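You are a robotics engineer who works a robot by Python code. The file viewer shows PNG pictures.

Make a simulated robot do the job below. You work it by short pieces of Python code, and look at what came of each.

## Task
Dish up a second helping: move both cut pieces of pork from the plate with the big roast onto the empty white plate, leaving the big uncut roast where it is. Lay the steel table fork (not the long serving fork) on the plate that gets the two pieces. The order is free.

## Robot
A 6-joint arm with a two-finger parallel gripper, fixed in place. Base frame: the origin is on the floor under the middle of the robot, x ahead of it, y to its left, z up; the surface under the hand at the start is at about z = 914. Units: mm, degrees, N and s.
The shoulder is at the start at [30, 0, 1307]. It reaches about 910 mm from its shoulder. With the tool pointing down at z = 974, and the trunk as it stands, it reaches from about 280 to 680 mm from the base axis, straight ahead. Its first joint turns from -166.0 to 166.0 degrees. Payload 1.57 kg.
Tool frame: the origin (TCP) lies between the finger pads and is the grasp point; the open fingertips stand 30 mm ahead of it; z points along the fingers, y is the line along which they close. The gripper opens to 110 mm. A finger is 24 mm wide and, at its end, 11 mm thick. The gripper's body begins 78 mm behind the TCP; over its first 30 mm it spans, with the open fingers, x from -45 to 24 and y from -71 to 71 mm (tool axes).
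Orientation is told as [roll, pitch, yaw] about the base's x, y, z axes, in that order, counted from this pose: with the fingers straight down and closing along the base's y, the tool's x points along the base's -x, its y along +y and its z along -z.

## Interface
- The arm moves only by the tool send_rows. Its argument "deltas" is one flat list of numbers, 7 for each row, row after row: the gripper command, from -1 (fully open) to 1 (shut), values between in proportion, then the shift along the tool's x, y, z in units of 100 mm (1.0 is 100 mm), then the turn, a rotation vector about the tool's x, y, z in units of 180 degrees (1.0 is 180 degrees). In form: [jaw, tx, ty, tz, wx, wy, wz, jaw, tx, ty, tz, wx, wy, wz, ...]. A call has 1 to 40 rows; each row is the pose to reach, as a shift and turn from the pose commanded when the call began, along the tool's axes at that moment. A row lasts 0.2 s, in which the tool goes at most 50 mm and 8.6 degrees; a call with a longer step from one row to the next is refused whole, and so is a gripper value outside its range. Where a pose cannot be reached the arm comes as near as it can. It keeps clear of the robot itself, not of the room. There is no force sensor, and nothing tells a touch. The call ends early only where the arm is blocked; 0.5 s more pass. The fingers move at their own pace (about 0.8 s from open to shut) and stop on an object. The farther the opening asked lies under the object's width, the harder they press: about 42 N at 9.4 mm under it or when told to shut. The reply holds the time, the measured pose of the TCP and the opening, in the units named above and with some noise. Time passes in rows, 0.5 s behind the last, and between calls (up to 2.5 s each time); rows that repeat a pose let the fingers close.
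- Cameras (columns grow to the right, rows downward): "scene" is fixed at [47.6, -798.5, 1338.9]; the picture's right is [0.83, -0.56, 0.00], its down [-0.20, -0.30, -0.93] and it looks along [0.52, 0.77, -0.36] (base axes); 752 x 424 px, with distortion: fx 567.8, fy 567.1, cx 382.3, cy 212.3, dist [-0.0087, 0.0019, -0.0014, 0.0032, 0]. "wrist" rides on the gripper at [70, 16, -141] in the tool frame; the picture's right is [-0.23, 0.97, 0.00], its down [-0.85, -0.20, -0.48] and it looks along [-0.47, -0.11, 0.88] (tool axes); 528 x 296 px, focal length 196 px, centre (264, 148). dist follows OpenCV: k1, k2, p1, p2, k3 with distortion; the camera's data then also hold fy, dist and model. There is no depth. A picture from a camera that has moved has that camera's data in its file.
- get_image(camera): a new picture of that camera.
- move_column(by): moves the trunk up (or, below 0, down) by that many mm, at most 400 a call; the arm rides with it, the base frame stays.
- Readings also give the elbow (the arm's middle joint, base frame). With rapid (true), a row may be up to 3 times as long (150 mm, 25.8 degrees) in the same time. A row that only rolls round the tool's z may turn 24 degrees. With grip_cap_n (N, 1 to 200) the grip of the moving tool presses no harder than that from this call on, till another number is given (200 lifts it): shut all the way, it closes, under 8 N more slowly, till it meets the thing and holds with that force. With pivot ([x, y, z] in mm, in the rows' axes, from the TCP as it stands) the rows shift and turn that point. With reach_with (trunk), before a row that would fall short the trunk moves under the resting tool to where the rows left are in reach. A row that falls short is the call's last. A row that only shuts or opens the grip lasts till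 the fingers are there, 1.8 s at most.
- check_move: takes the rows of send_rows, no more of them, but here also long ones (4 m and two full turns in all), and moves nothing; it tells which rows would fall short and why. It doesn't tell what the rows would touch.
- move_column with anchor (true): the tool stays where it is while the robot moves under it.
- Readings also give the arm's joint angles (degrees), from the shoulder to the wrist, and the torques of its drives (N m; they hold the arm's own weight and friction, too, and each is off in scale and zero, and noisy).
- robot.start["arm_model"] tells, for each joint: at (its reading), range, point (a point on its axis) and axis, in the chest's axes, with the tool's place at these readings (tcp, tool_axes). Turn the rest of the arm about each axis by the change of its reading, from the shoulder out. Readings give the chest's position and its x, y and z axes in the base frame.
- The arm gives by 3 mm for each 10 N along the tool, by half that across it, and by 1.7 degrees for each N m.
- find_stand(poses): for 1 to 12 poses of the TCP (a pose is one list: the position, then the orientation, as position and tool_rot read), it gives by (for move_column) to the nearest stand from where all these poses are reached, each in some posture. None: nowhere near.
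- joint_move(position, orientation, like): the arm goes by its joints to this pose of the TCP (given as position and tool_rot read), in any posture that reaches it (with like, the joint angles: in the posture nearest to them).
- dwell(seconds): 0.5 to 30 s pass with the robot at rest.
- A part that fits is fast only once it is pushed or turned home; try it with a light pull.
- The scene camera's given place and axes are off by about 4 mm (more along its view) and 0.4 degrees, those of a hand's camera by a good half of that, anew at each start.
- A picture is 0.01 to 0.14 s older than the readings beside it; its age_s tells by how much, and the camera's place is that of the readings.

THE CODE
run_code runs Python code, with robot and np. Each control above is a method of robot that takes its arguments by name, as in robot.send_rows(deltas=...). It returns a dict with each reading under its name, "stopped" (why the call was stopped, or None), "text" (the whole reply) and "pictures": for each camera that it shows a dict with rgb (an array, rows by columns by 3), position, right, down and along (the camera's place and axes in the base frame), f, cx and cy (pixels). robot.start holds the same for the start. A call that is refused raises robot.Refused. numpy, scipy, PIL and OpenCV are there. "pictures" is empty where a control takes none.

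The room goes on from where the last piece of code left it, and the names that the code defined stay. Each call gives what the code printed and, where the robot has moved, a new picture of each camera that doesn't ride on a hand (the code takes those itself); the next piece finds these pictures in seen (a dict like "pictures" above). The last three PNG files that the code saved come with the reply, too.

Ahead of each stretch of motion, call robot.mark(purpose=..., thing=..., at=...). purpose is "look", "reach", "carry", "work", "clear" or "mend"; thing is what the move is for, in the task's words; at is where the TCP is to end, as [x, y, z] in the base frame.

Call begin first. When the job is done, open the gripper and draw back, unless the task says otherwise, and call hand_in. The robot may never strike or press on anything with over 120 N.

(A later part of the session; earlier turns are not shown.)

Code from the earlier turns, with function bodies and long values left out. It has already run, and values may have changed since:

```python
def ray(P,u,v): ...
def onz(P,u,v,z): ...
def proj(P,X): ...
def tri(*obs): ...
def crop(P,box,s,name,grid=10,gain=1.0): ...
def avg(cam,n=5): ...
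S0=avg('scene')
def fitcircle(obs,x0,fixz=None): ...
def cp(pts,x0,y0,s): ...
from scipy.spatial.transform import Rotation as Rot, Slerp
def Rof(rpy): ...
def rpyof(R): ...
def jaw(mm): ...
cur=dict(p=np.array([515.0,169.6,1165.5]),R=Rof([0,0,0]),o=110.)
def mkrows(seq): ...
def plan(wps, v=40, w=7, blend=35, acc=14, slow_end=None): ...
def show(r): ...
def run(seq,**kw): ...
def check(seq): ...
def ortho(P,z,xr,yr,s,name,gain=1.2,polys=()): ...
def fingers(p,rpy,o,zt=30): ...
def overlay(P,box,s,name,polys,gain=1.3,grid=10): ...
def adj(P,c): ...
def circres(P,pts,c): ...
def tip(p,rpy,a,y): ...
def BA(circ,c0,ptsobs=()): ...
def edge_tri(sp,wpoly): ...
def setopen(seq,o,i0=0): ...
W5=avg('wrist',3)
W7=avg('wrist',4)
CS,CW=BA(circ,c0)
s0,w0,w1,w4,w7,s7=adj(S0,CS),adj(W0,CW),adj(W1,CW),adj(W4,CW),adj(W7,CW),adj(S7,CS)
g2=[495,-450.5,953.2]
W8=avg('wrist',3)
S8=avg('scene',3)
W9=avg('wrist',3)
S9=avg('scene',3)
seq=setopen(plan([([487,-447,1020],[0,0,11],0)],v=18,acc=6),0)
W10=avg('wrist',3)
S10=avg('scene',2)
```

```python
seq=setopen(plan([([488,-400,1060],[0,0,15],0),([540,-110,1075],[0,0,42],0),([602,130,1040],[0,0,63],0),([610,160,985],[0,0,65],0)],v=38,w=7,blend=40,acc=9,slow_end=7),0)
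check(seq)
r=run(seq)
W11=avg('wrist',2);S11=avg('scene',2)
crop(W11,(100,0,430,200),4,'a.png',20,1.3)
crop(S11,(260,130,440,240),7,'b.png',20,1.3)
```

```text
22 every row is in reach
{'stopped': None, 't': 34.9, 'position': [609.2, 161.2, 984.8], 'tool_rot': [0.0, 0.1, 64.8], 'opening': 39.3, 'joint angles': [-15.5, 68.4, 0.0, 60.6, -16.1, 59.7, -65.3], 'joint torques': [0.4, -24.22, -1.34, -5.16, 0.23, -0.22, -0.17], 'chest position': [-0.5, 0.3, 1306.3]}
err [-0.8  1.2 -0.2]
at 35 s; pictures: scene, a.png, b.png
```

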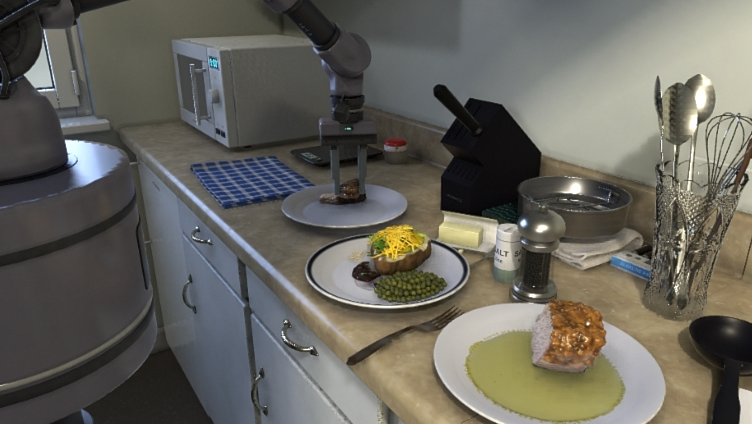

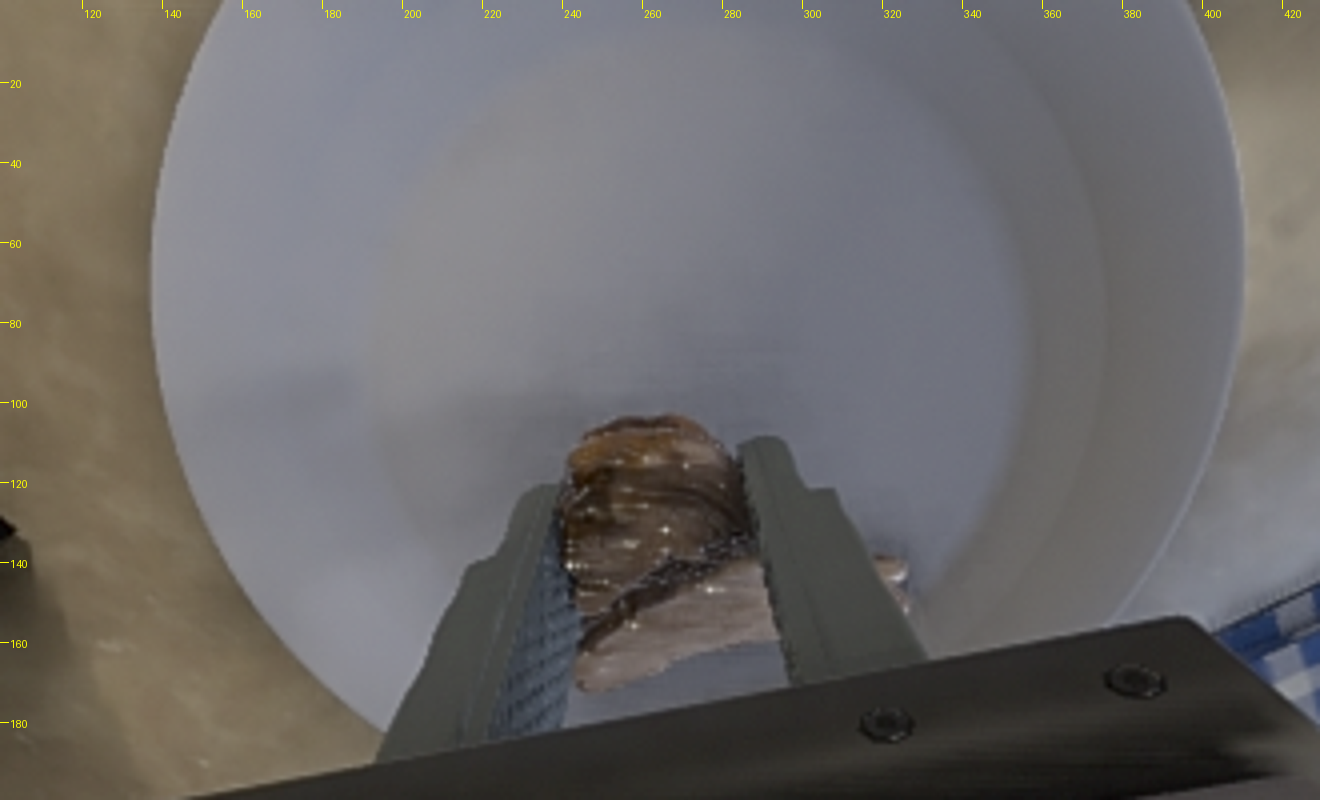

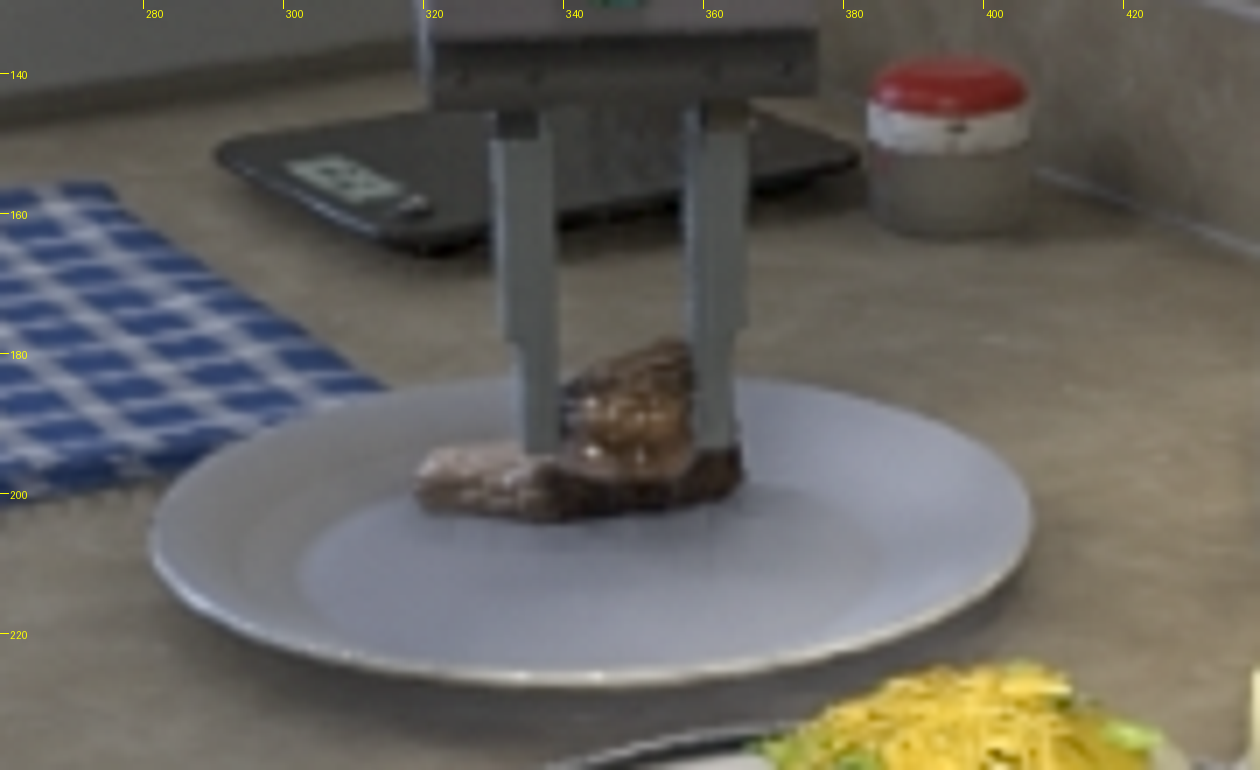

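```python
seq=setopen(plan([([610,160,954.2],[0,0,65],0)],v=14,acc=7,slow_end=3),0)
r=run(seq)
robot.mark(purpose='clear',thing='second cut piece of pork',at=[610,160,1015])
r=run([(cur['p'],cur['R'],70)])
W12=avg('wrist',2);S12=avg('scene',2)
crop(W12,(130,20,400,200),4,'a.png',20,1.3)
crop(W7,(340,25,450,165),8,'b.png',10,1.3)
crop(S0,(340,295,470,375),10,'c.png',10,1.3)
```

```text
{'stopped': None, 't': 36.2, 'position': [610.5, 162.0, 954.6], 'tool_rot': [0.0, 0.1, 64.8], 'opening': 39.6, 'joint angles': [-15.5, 72.2, 0.0, 58.6, -15.5, 57.6, -64.6], 'joint torques': [-0.07, -23.85, -1.25, -4.9, 0.28, -0.28, -0.14], 'chest position': [-0.6, 0.2, 1306.3]}
err [0.5 2.  0.4]
{'stopped': None, 't': 37.0, 'position': [610.4, 162.0, 954.6], 'tool_rot': [0.0, 0.1, 64.8], 'opening': 70.3, 'joint angles': [-15.5, 72.1, 0.0, 58.6, -15.4, 57.5, -64.6], 'joint torques': [0.13, -23.94, -1.34, -5.88, 0.11, -0.18, -0.18], 'chest position': [-0.5, 0.2, 1306.3]}
err [0.4 2.  0.4]
at 37 s; pictures: scene, a.png, b.png, c.png
```

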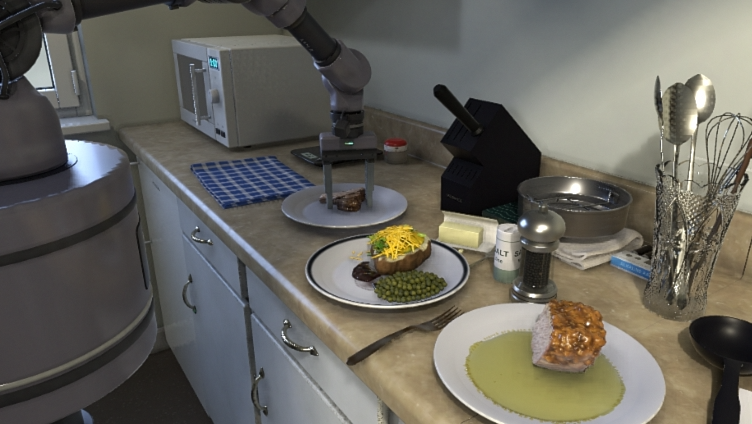

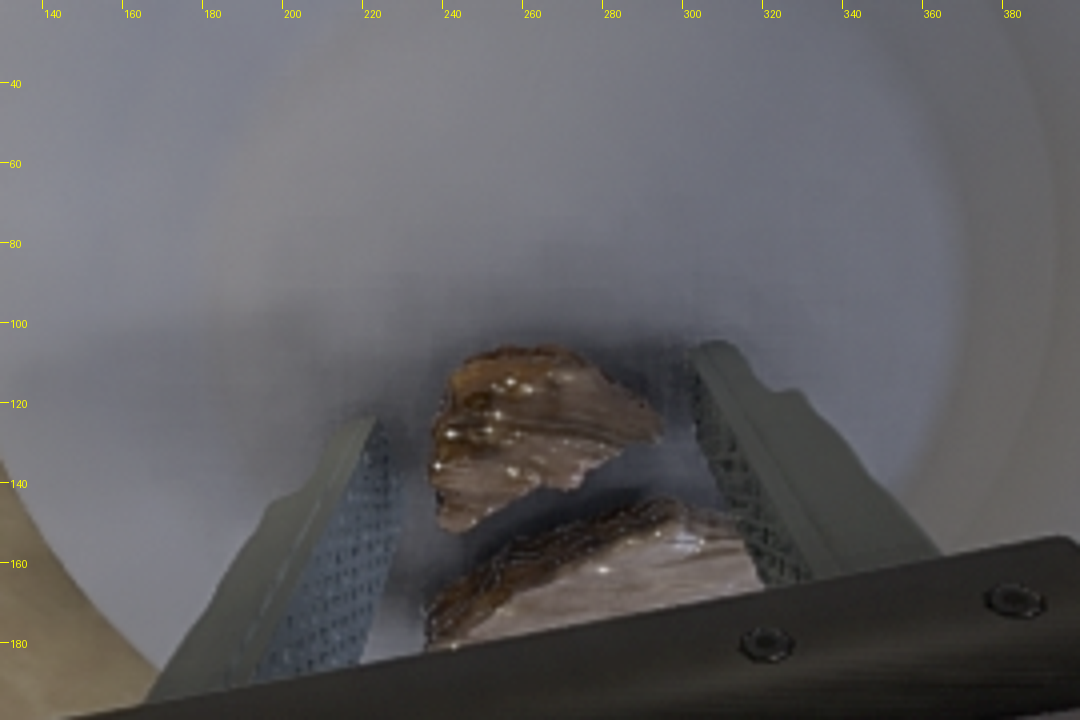

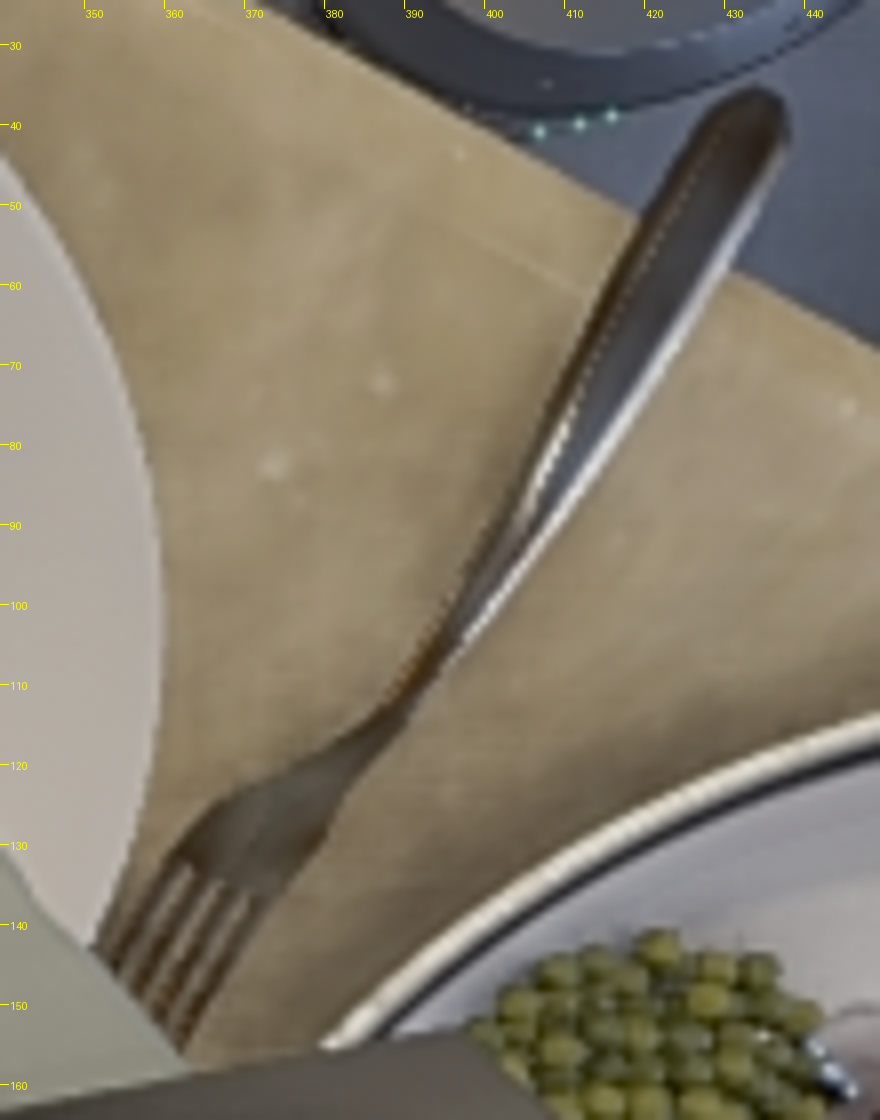

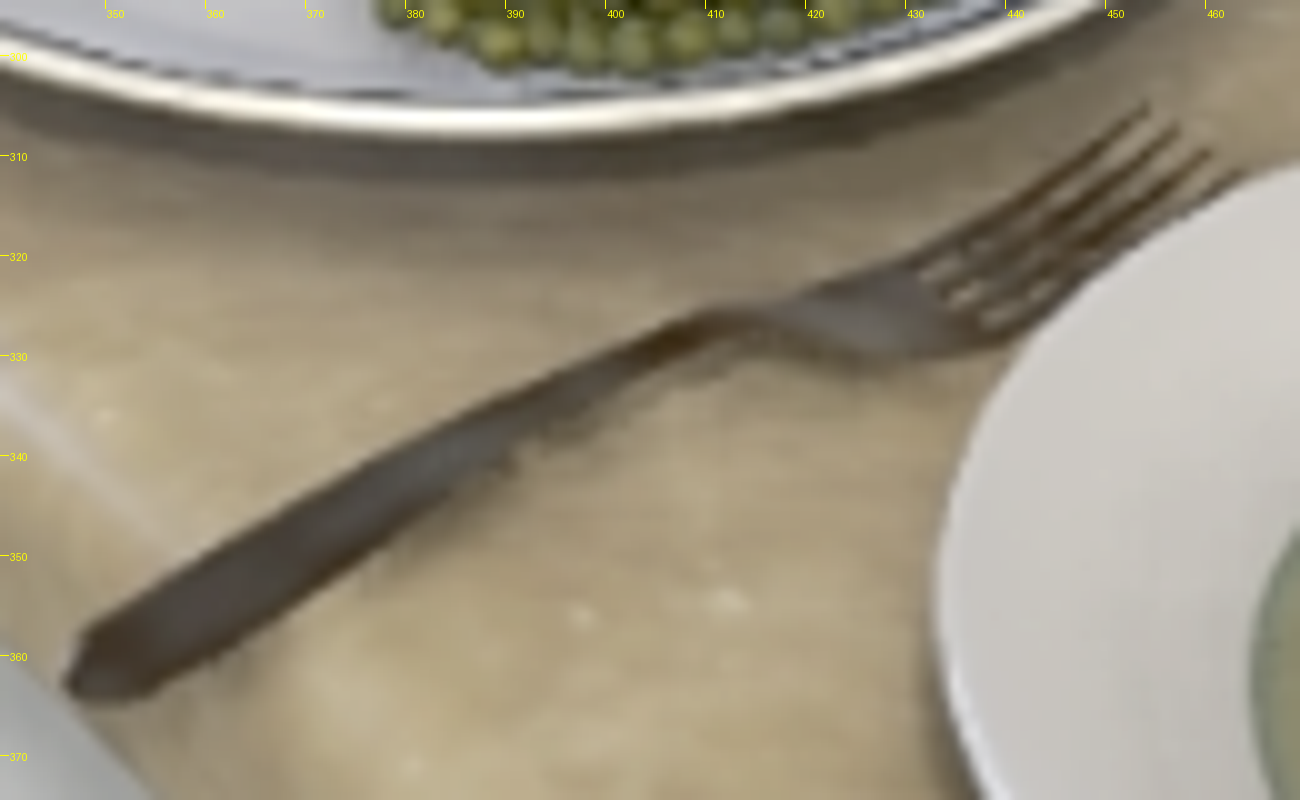

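```python
cs=cp([(75,675),(130,640),(200,600),(300,545),(400,482),(500,428),(600,375),(680,333),(730,317),(790,316),(880,318),(960,303)],340,295,10)
cw=cp([(765,100),(735,150),(685,245),(620,355),(545,490),(475,600),(430,670),(390,718),(335,770),(280,825),(225,880)],340,25,8)
def etri(Pa,sp,Pb,wp):
    ts=np.linspace(0,len(wp)-1,400)
    c=[tri((Pa,*sp),(Pb,np.interp(t,range(len(wp)),wp[:,0]),np.interp(t,range(len(wp)),wp[:,1]))) for t in ts]
    return min(c,key=lambda a:a[1][0])
cw0=cp([(5,160),(45,250),(85,330),(120,395),(160,450),(190,488),(240,535),(280,590)],0,20,6)
for q in cs: print(etri(s0,q,w7,cw),etri(s0,q,w0,cw0))
ortho(w7,920,(320,540),(-350,-220),5,'a.png',polys=fingers([418,-285,947],[0,0,0],30))
# counter height from small marks
print('mark',tri((s0,412,354),(w7,373.5,82.5)),tri((s0,397.3,355.5),(w7,387,72.3)))
```

```text
(array([ 340.9, -284.7,  907.2]), [1.3, 1.3]) (array([ 344. , -282. ,  906.3]), [2.4, 2.4])
(array([ 344.1, -292. ,  916.3]), [0.4, 0.4]) (array([ 349.5, -282. ,  908.5]), [0.1, 0.1])
(array([ 352.3, -294.9,  921.1]), [0.0, 0.0]) (array([ 359.7, -282.7,  911. ]), [0.0, 0.0])
(array([ 370.5, -289.7,  919.1]), [0.0, 0.0]) (array([ 374.2, -283.9,  914.3]), [0.0, 0.0])
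(array([ 385.3, -290.5,  923.4]), [0.0, 0.0]) (array([ 389.6, -284.1,  918.1]), [0.0, 0.0])
(array([ 403.7, -286.5,  922.4]), [0.0, 0.0]) (array([ 404.9, -284.8,  921. ]), [0.0, 0.0])
(array([ 420. , -286.1,  924.3]), [0.0, 0.0]) (array([ 420.8, -284.9,  923.3]), [0.0, 0.0])
(array([ 432.7, -286.5,  926.4]), [0.0, 0.0]) (array([ 434.5, -284.2,  924.5]), [0.0, 0.0])
(array([ 440.9, -286.6,  926. ]), [0.0, 0.0]) (array([ 442.5, -284.6,  924.3]), [0.0, 0.0])
(array([ 451.7, -285.8,  921.8]), [0.0, 0.0]) (array([ 451.8, -285.8,  921.8]), [0.0, 0.0])
(array([ 469.8, -282.7,  913.4]), [0.0, 0.0]) (array([ 465. , -288.6,  918.1]), [0.1, 0.1])
(array([ 479. , -287.1,  915.6]), [1.2, 1.2]) (array([ 477.3, -290.6,  917.2]), [0.1, 0.1])
mark (array([ 413.8, -323.4,  913.4]), [0.9, 0.9]) (array([ 396.7, -315.3,  913.1]), [1.0, 1.0])
at 37 s; pictures: a.png
```

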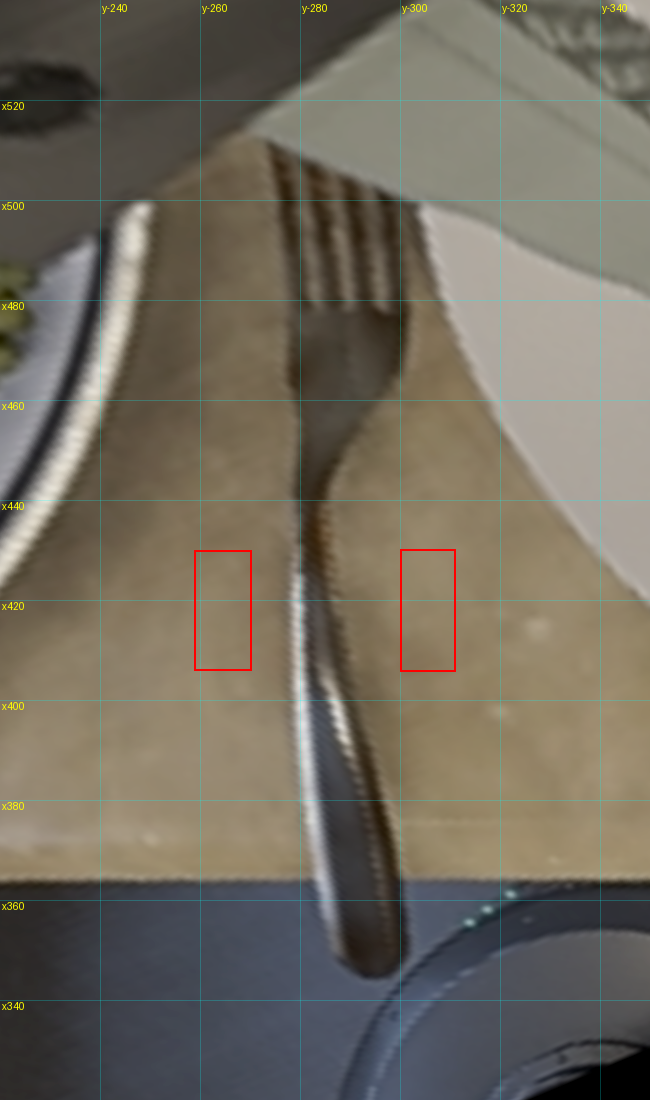

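```python
seq=plan([([610,160,1018],[0,0,65],70),([575,90,1070],[0,0,55],70),([480,-140,1068],[0,0,18],70),([425,-275,1030],[0,0,1],70),([421,-285,990],[0,0,0],70)],v=42,w=7.5,blend=28,acc=11,slow_end=7)
seq=setopen(seq,30,6)
check(seq)
robot.mark(purpose='reach',thing='steel table fork',at=[421,-285,946.5])
r=run(seq)
W13=avg('wrist',4);S13=avg('scene',3)
crop(W13,(150,0,410,200),5,'a.png',20,1.2)
w13=adj(W13,CW);s13=adj(S13,CS)
ortho(w13,922,(320,540),(-350,-220),5,'b.png',polys=fingers([421,-285,947],[0,0,0],30))
crop(S13,(260,160,440,240),7,'c.png',20,1.3)
```

```text
19 every row is in reach
{'stopped': None, 't': 41.3, 'position': [422.1, -284.7, 989.6], 'tool_rot': [0.3, 0.0, 0.2], 'opening': 33.1, 'joint angles': [36.1, 52.1, 0.0, 97.6, -8.6, 35.3, -45.7], 'joint torques': [0.35, -19.8, -1.19, -3.59, 0.17, -0.26, -0.21], 'chest position': [-0.3, 0.1, 1306.3]}
err [ 1.1  0.3 -0.4]
at 41 s; pictures: scene, a.png, b.png, c.png
```

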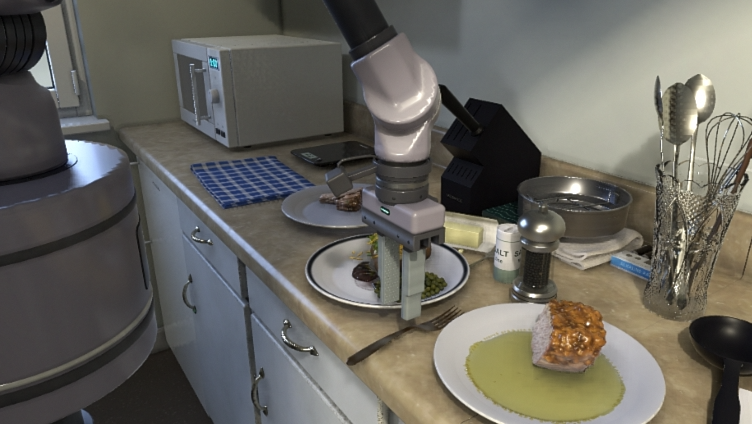

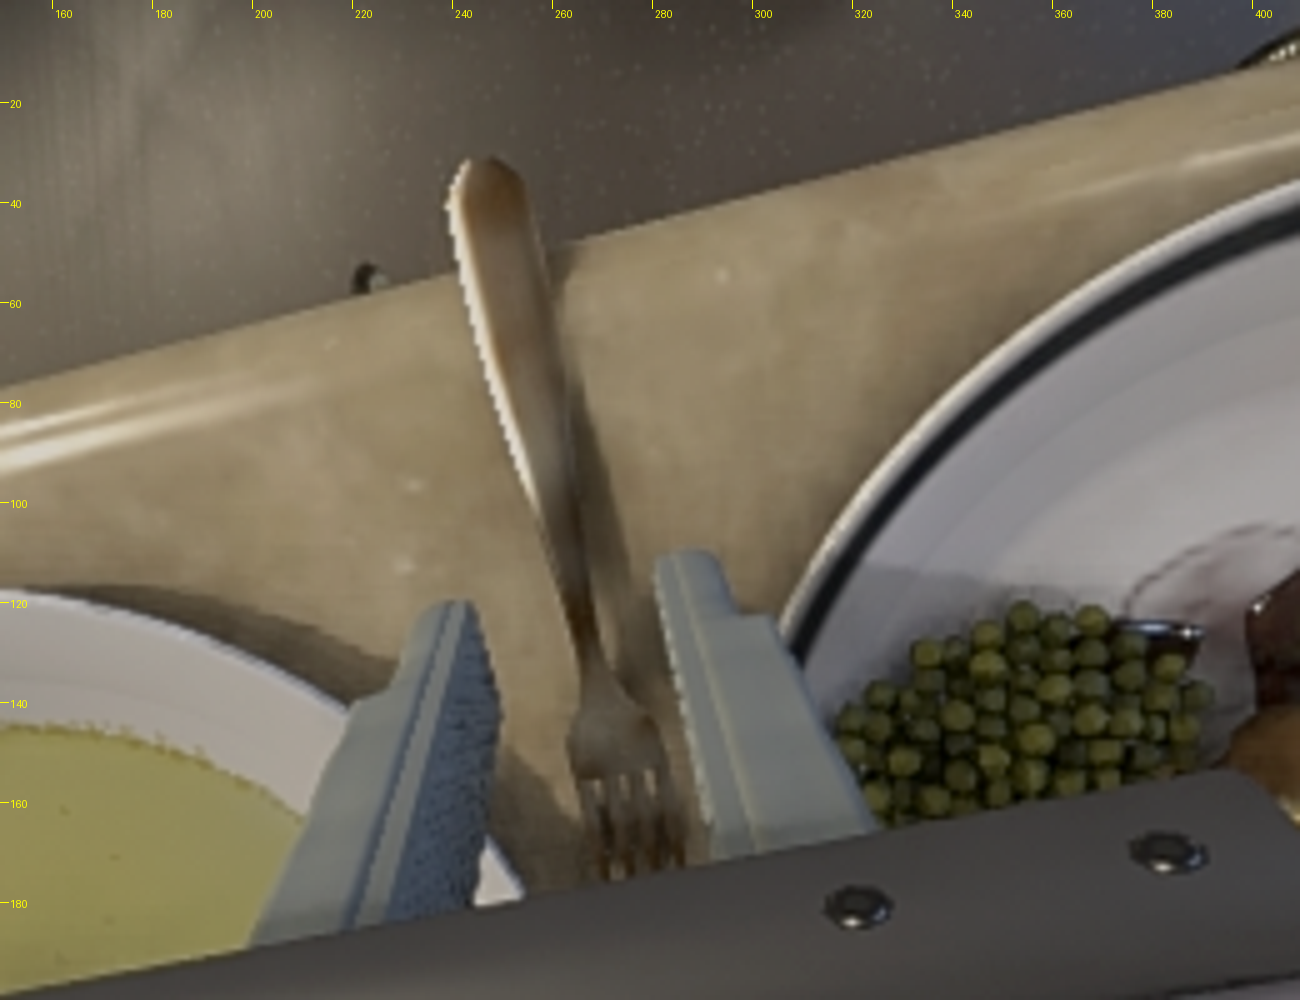

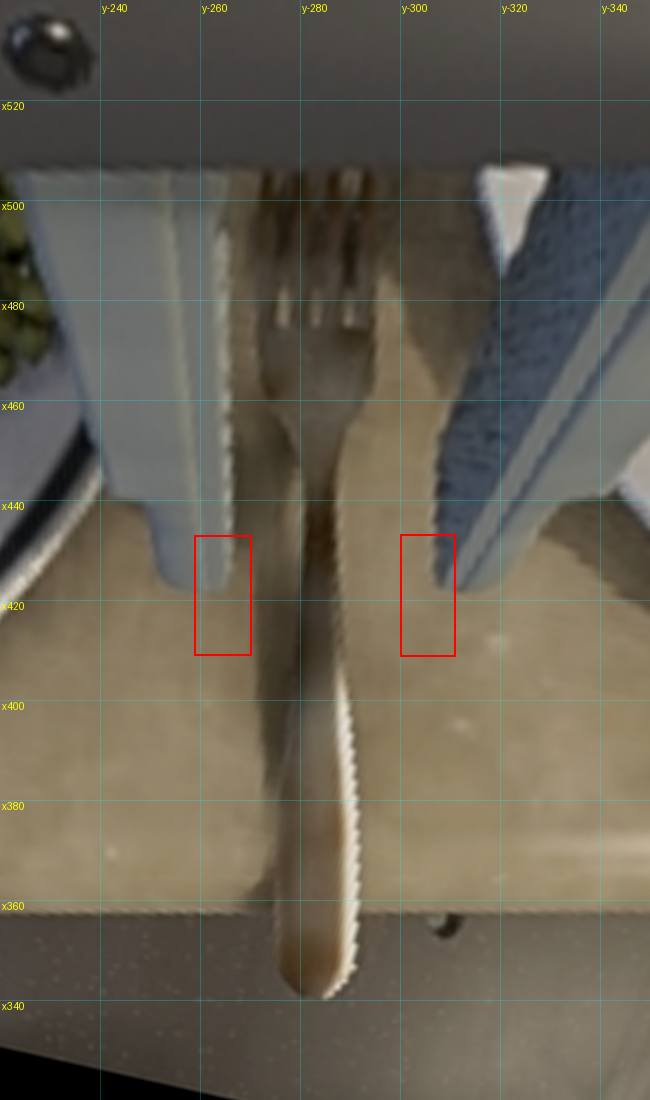

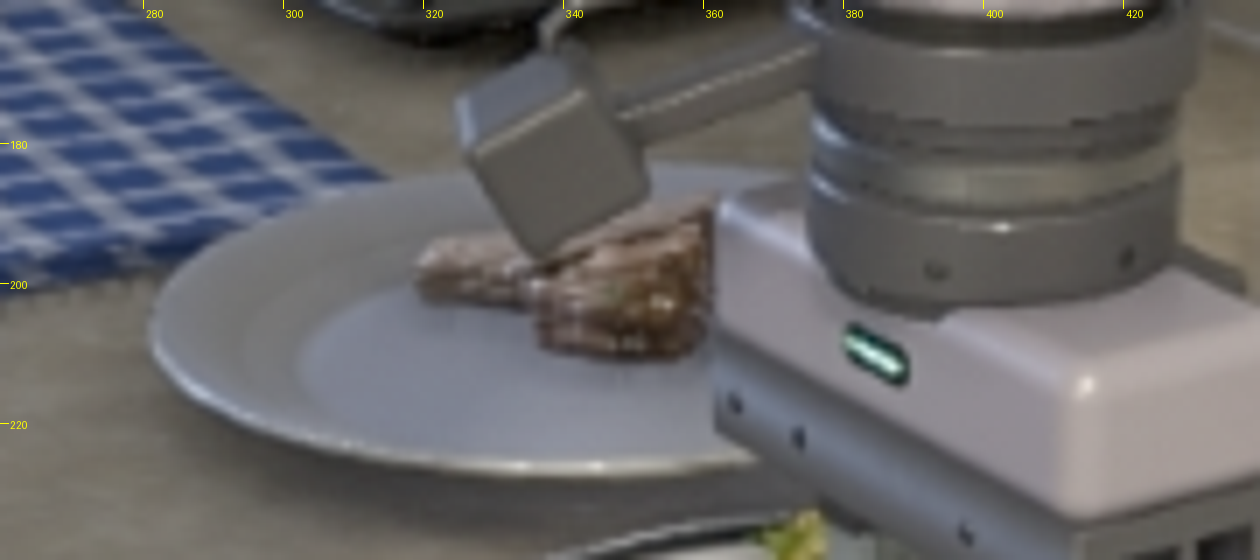

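```python
print('marks',tri((s0,412,354),(w7,373.5,82.5),(w13,230.5,112.6)),tri((s0,397.3,355.5),(w7,387,72.3),(w13,232.3,96.5)))
gf=[420,-284.2,945.8]
seq=setopen(plan([(gf,[0,0,0],30)],v=16,acc=7,slow_end=3),30)
r=run(seq)
W14=avg('wrist',3);S14=avg('scene',3)
crop(W14,(170,20,370,190),5,'a.png',20,1.2)
crop(S14,(340,285,470,375),9,'b.png',10,1.3)
```

```text
marks (array([ 414.2, -322.2,  912.1]), [0.9, 1.2, 0.5]) (array([ 396.9, -314.5,  912.3]), [0.9, 1.1, 0.3])
{'stopped': None, 't': 42.9, 'position': [419.9, -284.3, 946.7], 'tool_rot': [0.3, 0.0, 0.1], 'opening': 29.9, 'joint angles': [36.2, 58.1, 0.0, 95.7, -7.3, 30.6, -44.5], 'joint torques': [-0.11, -20.14, -1.08, -2.79, 0.16, -0.22, -0.22], 'chest position': [-0.5, 0.2, 1306.3]}
err [-0.1 -0.1  0.9]
at 43 s; pictures: scene, a.png, b.png
```

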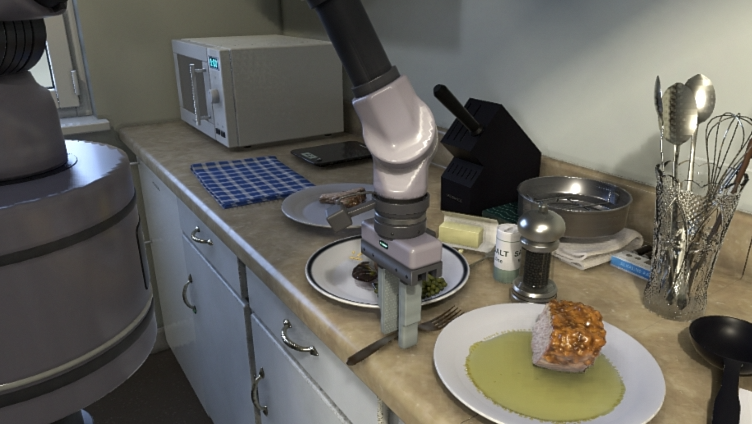

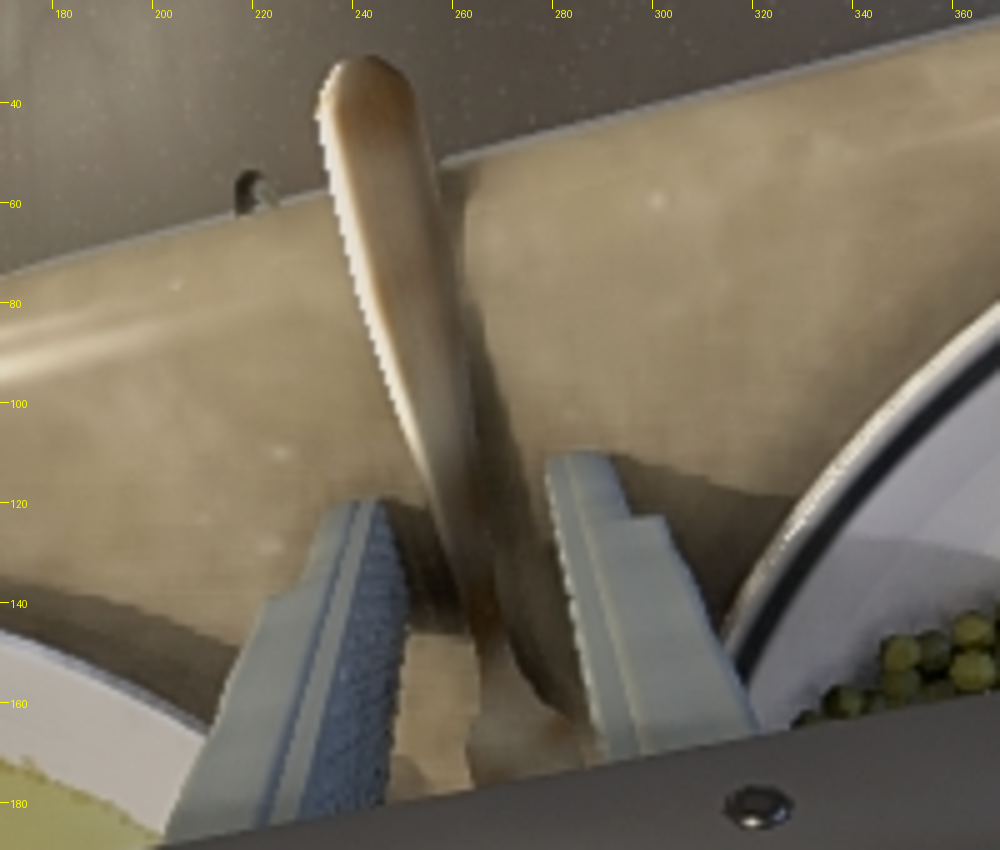

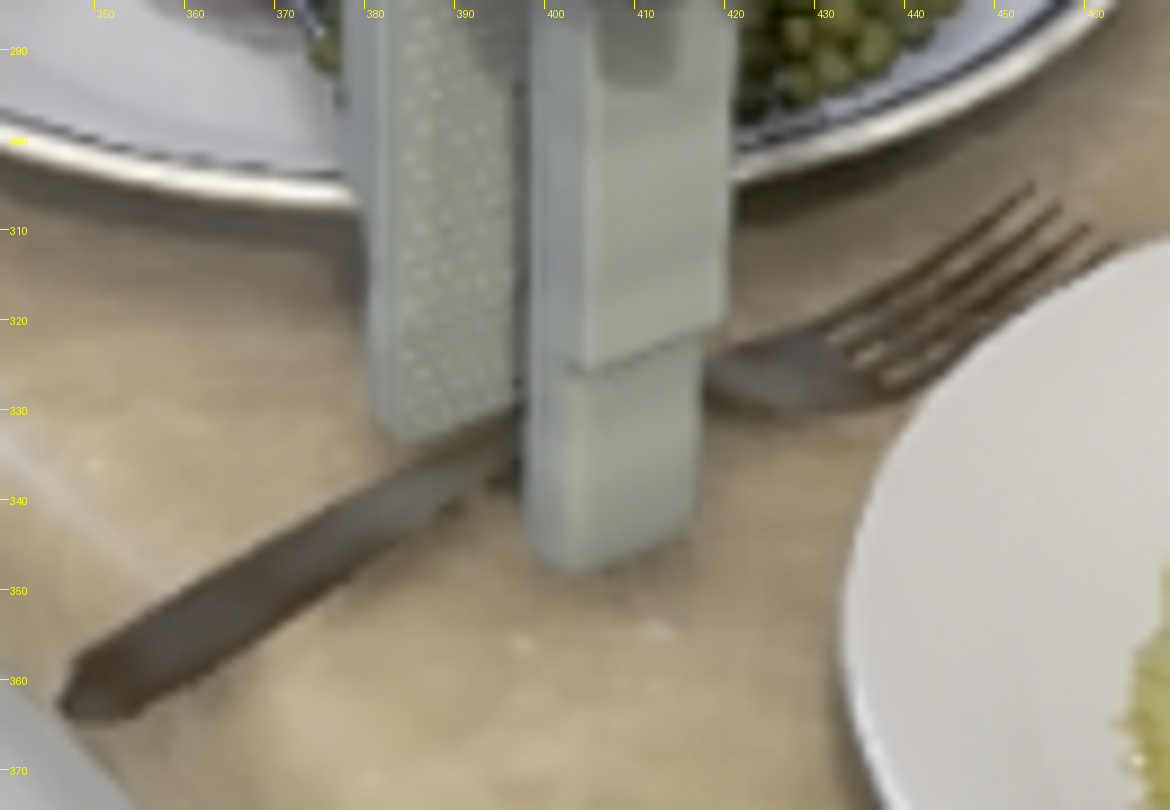

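```python
p=np.array([420,-284.2,944.4])
r=run([(p,cur['R'],0)]*6,grip_cap_n=25)
W15=avg('wrist',3);S15=avg('scene',3)
crop(W15,(170,20,370,190),5,'a.png',20,1.2)
crop(S15,(340,285,470,375),9,'b.png',10,1.3)
```

```text
{'stopped': None, 't': 44.2, 'position': [418.6, -283.9, 945.6], 'tool_rot': [0.2, 0.0, 0.2], 'opening': 9.2, 'joint angles': [36.2, 58.2, 0.0, 95.8, -7.2, 30.3, -44.5], 'joint torques': [-0.33, -19.82, -1.65, -3.59, 0.18, -0.15, -0.24], 'chest position': [-0.5, 0.2, 1306.3]}
err [-1.4  0.3  1.2]
at 44 s; pictures: scene, a.png, b.png
```

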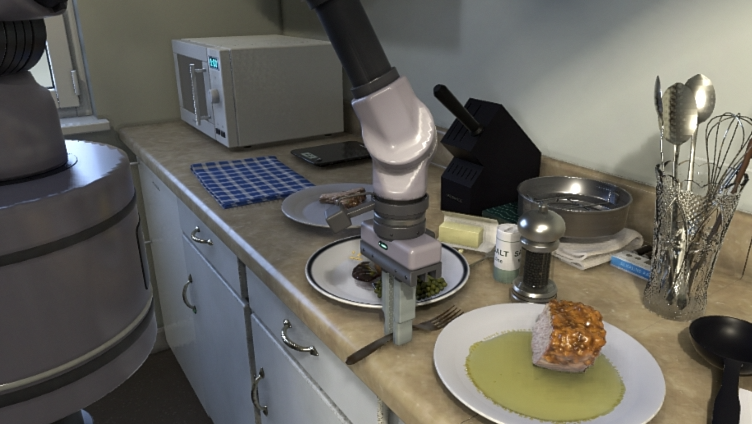

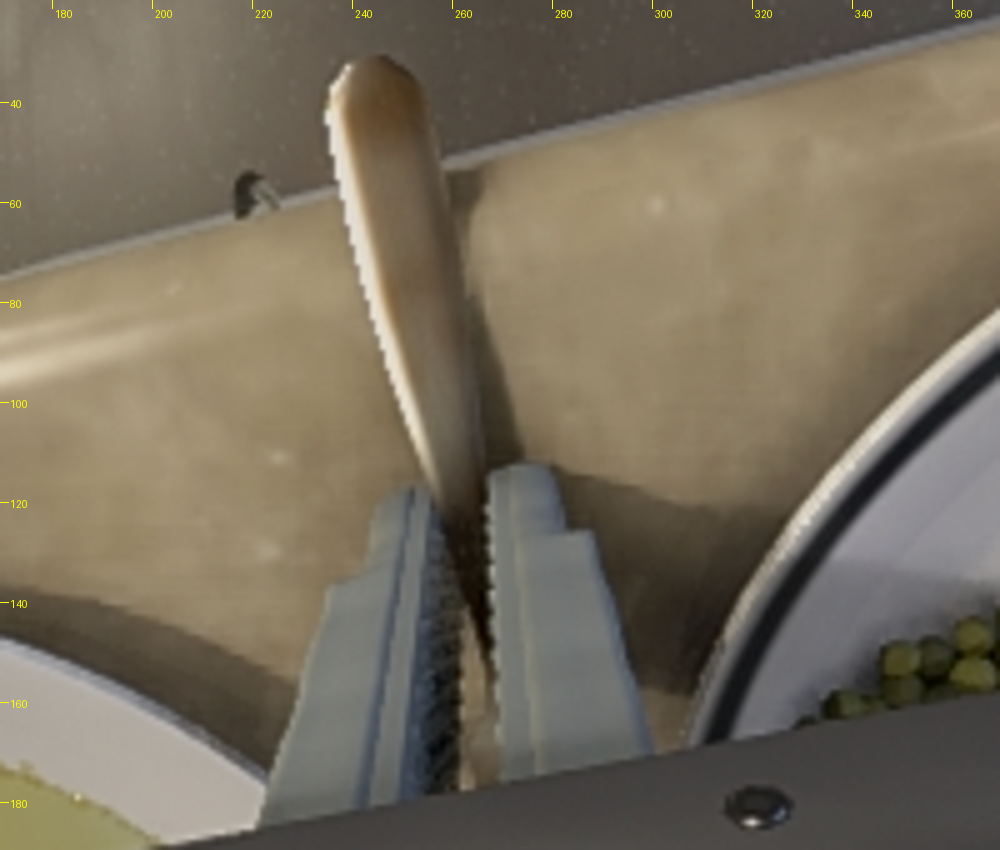

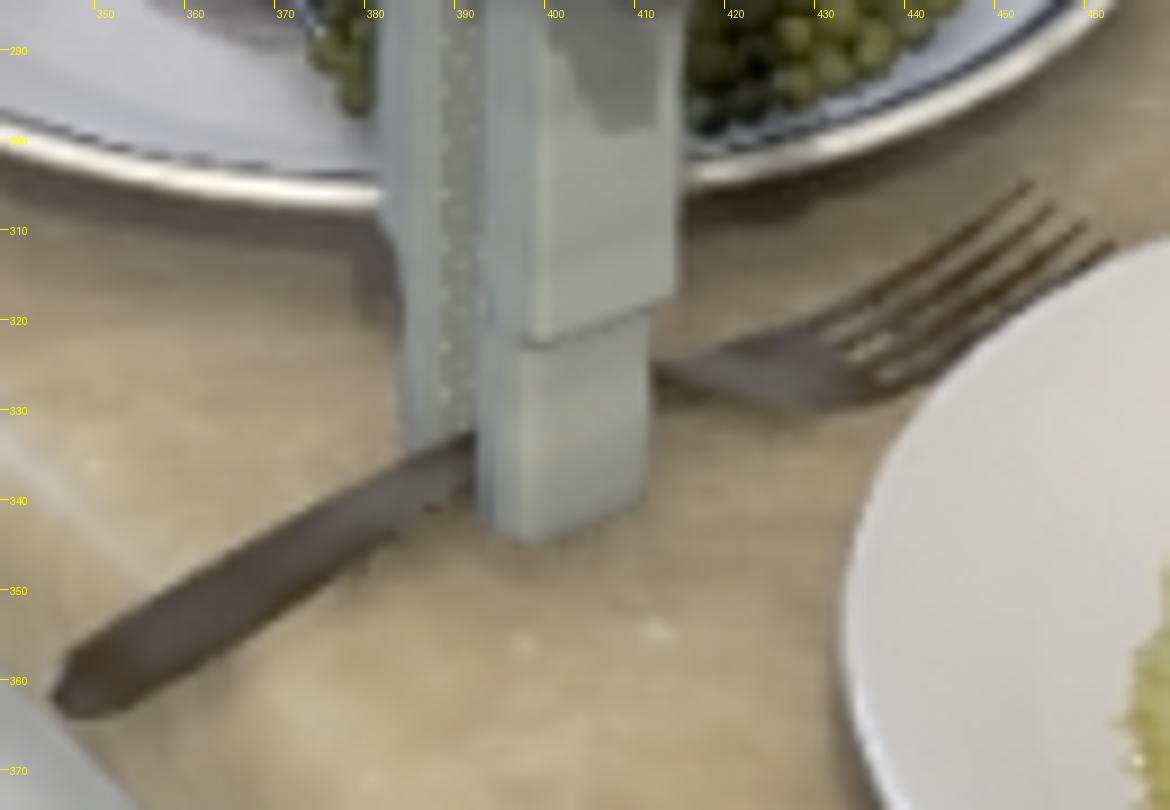

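```python
robot.mark(purpose='carry',thing='steel table fork',at=[556,130,957])
seq=setopen(plan([([420,-284,1005],[0,0,0],0)],v=18,acc=6),0)
r=run(seq)
W16=avg('wrist',3);S16=avg('scene',3);T16=(r['position'],r['tool_rot'])
crop(W16,(170,20,370,190),5,'a.png',20,1.2)
crop(S16,(335,245,475,345),9,'b.png',10,1.3)
crop(S16,(260,160,440,240),7,'c.png',20,1.3)
```

```text
{'stopped': None, 't': 45.8, 'position': [419.2, -283.7, 1004.6], 'tool_rot': [0.2, 0.0, 0.2], 'opening': 9.1, 'joint angles': [36.2, 49.9, 0.0, 98.8, -9.0, 36.5, -46.0], 'joint torques': [0.04, -19.89, -1.45, -4.16, 0.12, -0.14, -0.19], 'chest position': [-0.4, 0.2, 1306.3]}
err [-0.8  0.3 -0.4]
at 46 s; pictures: scene, a.png, b.png, c.png
```

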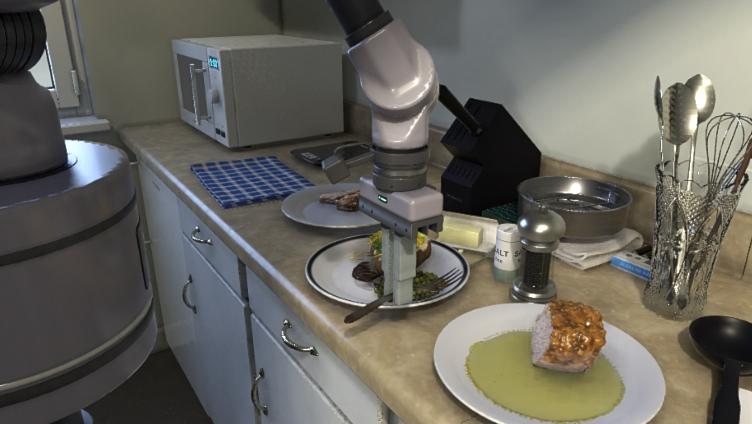

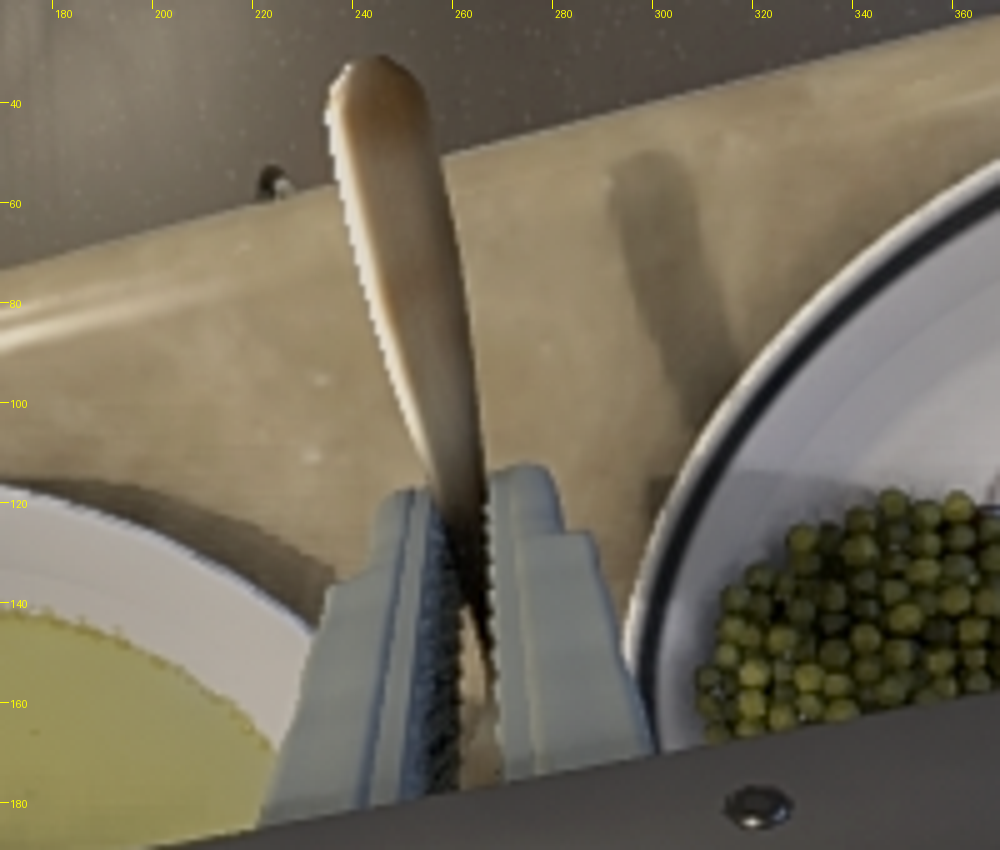

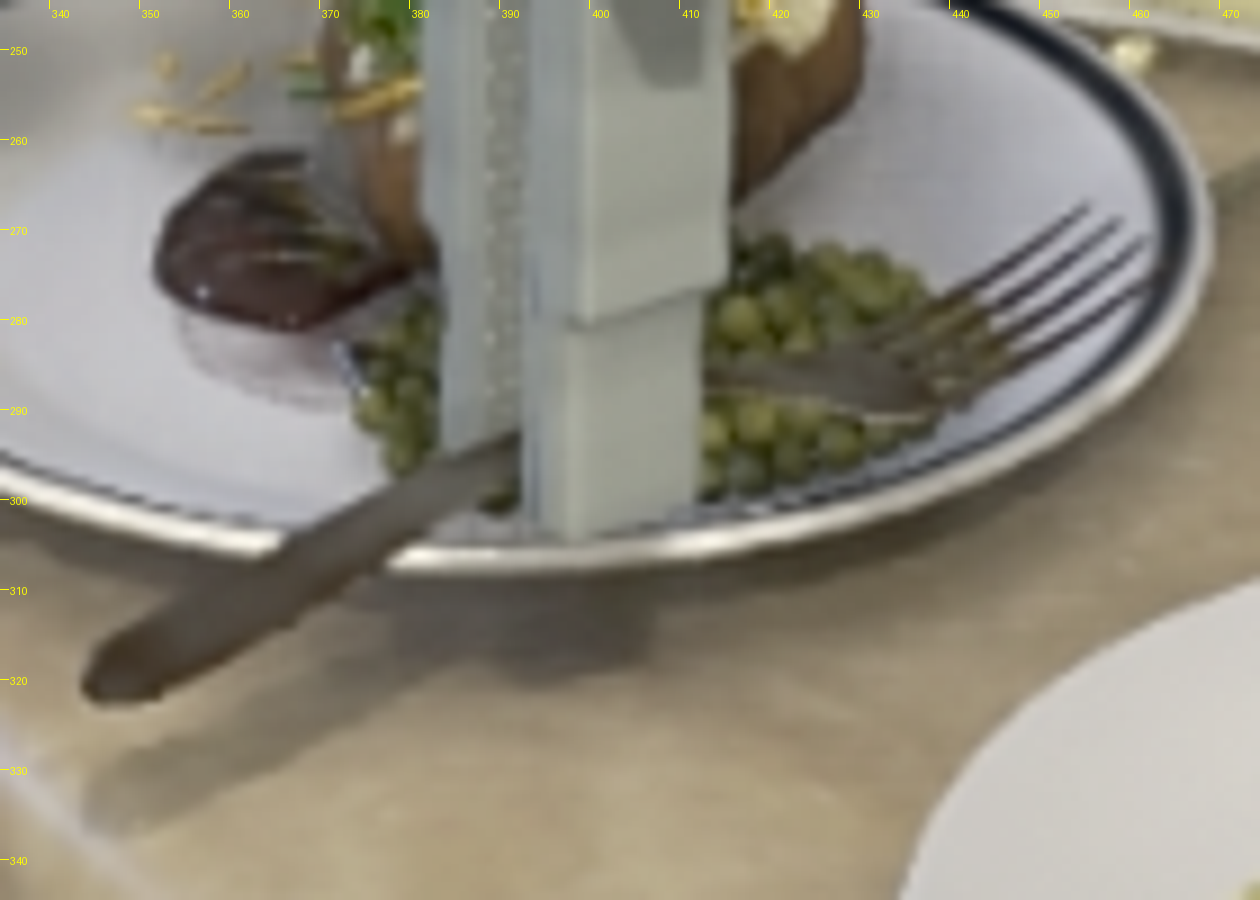

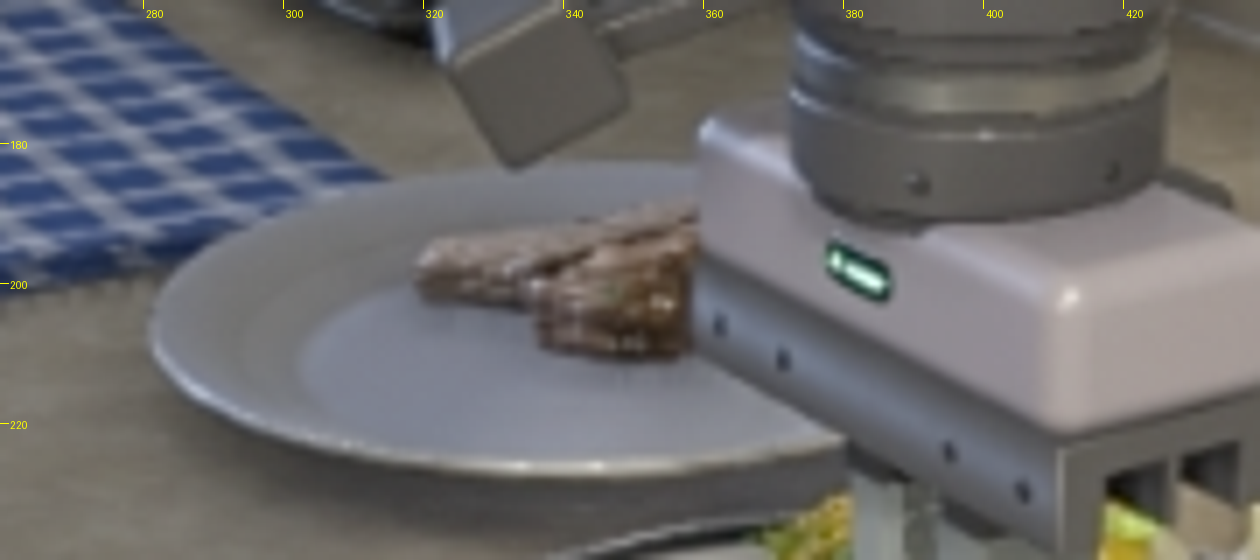

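```python
w5,w11,w12=adj(W5,CW),adj(W11,CW),adj(W12,CW)
ring5=cp([(398,290),(420,195),(490,125),(600,80),(700,78),(800,115),(880,185),(930,280)],0,0,3)
ring0=cp([(530,191),(400,220),(660,220),(770,305),(830,450)],180,40,6)
ring11=cp([(1108,330),(1095,210),(1050,110),(1095,460),(1040,570),(310,180),(350,80)],100,0,4)
print('ring',fitcircle([(w5,ring5),(w0,ring0),(w11,ring11)],[596,159,926,104]))
PC=np.array([596.2,159.])
def pz(r): return np.interp(r,[0,86,92,105,131],[919,919,921.5,928.5,934.5])
fk=np.array([[-78,0,-39],[-72,7,-38],[-72,-7,-38],[-46,8,-32.6],[-46,-8,-32.6],[58,12,-32],[58,-12,-32],[80,11,-28.5],[80,-11,-28.5],[103,10,-22],[103,-10,-22],[12,15,-30],[12,-24,-30],[-12,24,-30],[-12,-24,-30]],float)
def gaps(p,pitch,yaw):
    M=Rot.from_euler('xyz',[0,pitch,yaw],degrees=True).as_matrix();X=np.array(p)+fk@M.T
    return X,X[:,2]-pz(np.linalg.norm(X[:,:2]-PC,axis=1))
yaw=-25;a=np.array([np.cos(np.radians(yaw)),np.sin(np.radians(yaw))]);n=np.array([-a[1],a[0]])
for off,al in[(-44,-14),(-44,-20),(-44,-26)]:
    xy=PC+off*n+al*a
    best=min(np.arange(0,12,.1),key=lambda t:abs(gaps([*xy,950],t,yaw)[1][:5].min()-gaps([*xy,950],t,yaw)[1][5:11].min()))
    X,gp=gaps([*xy,950],best,yaw);z=950-gp.min();print(xy.round(1),round(best,1),round(z,1),(gp-gp.min()).round(1))
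X,_=gaps([*(PC-44*n-20*a),957],7,yaw)
ortho(w12,928,(460,720),(30,290),4,'a.png',polys=[X[[0,1,3,5,7,9,10,8,6,4,2]]]+fingers([*(PC-44*n-20*a),957],[0,7,yaw],26),gain=1.5)
```

```text
ring (array([596.8, 158.8, 931.4, 104.2]), np.float64(3.33))
[564.9 125. ] 5.9 959.3 [ 0.   4.8  1.5 12.6 12.6  2.5  2.5  3.8  3.8  5.   0.1  9.3  9.3 11.7
 11.7]
[559.5 127.6] 7.4 958.7 [ 0.1  2.8  0.9 13.3 12.9  0.5  0.5  1.1  1.1  4.5  0.   8.4  8.4 11.5
 11.5]
[554.  130.1] 8.1 959.0 [ 0.   2.   0.8 14.2 11.6  0.1  0.1  0.5  0.5  3.7  1.7  8.6  8.6 11.9
 11.9]
at 46 s; pictures: a.png
```

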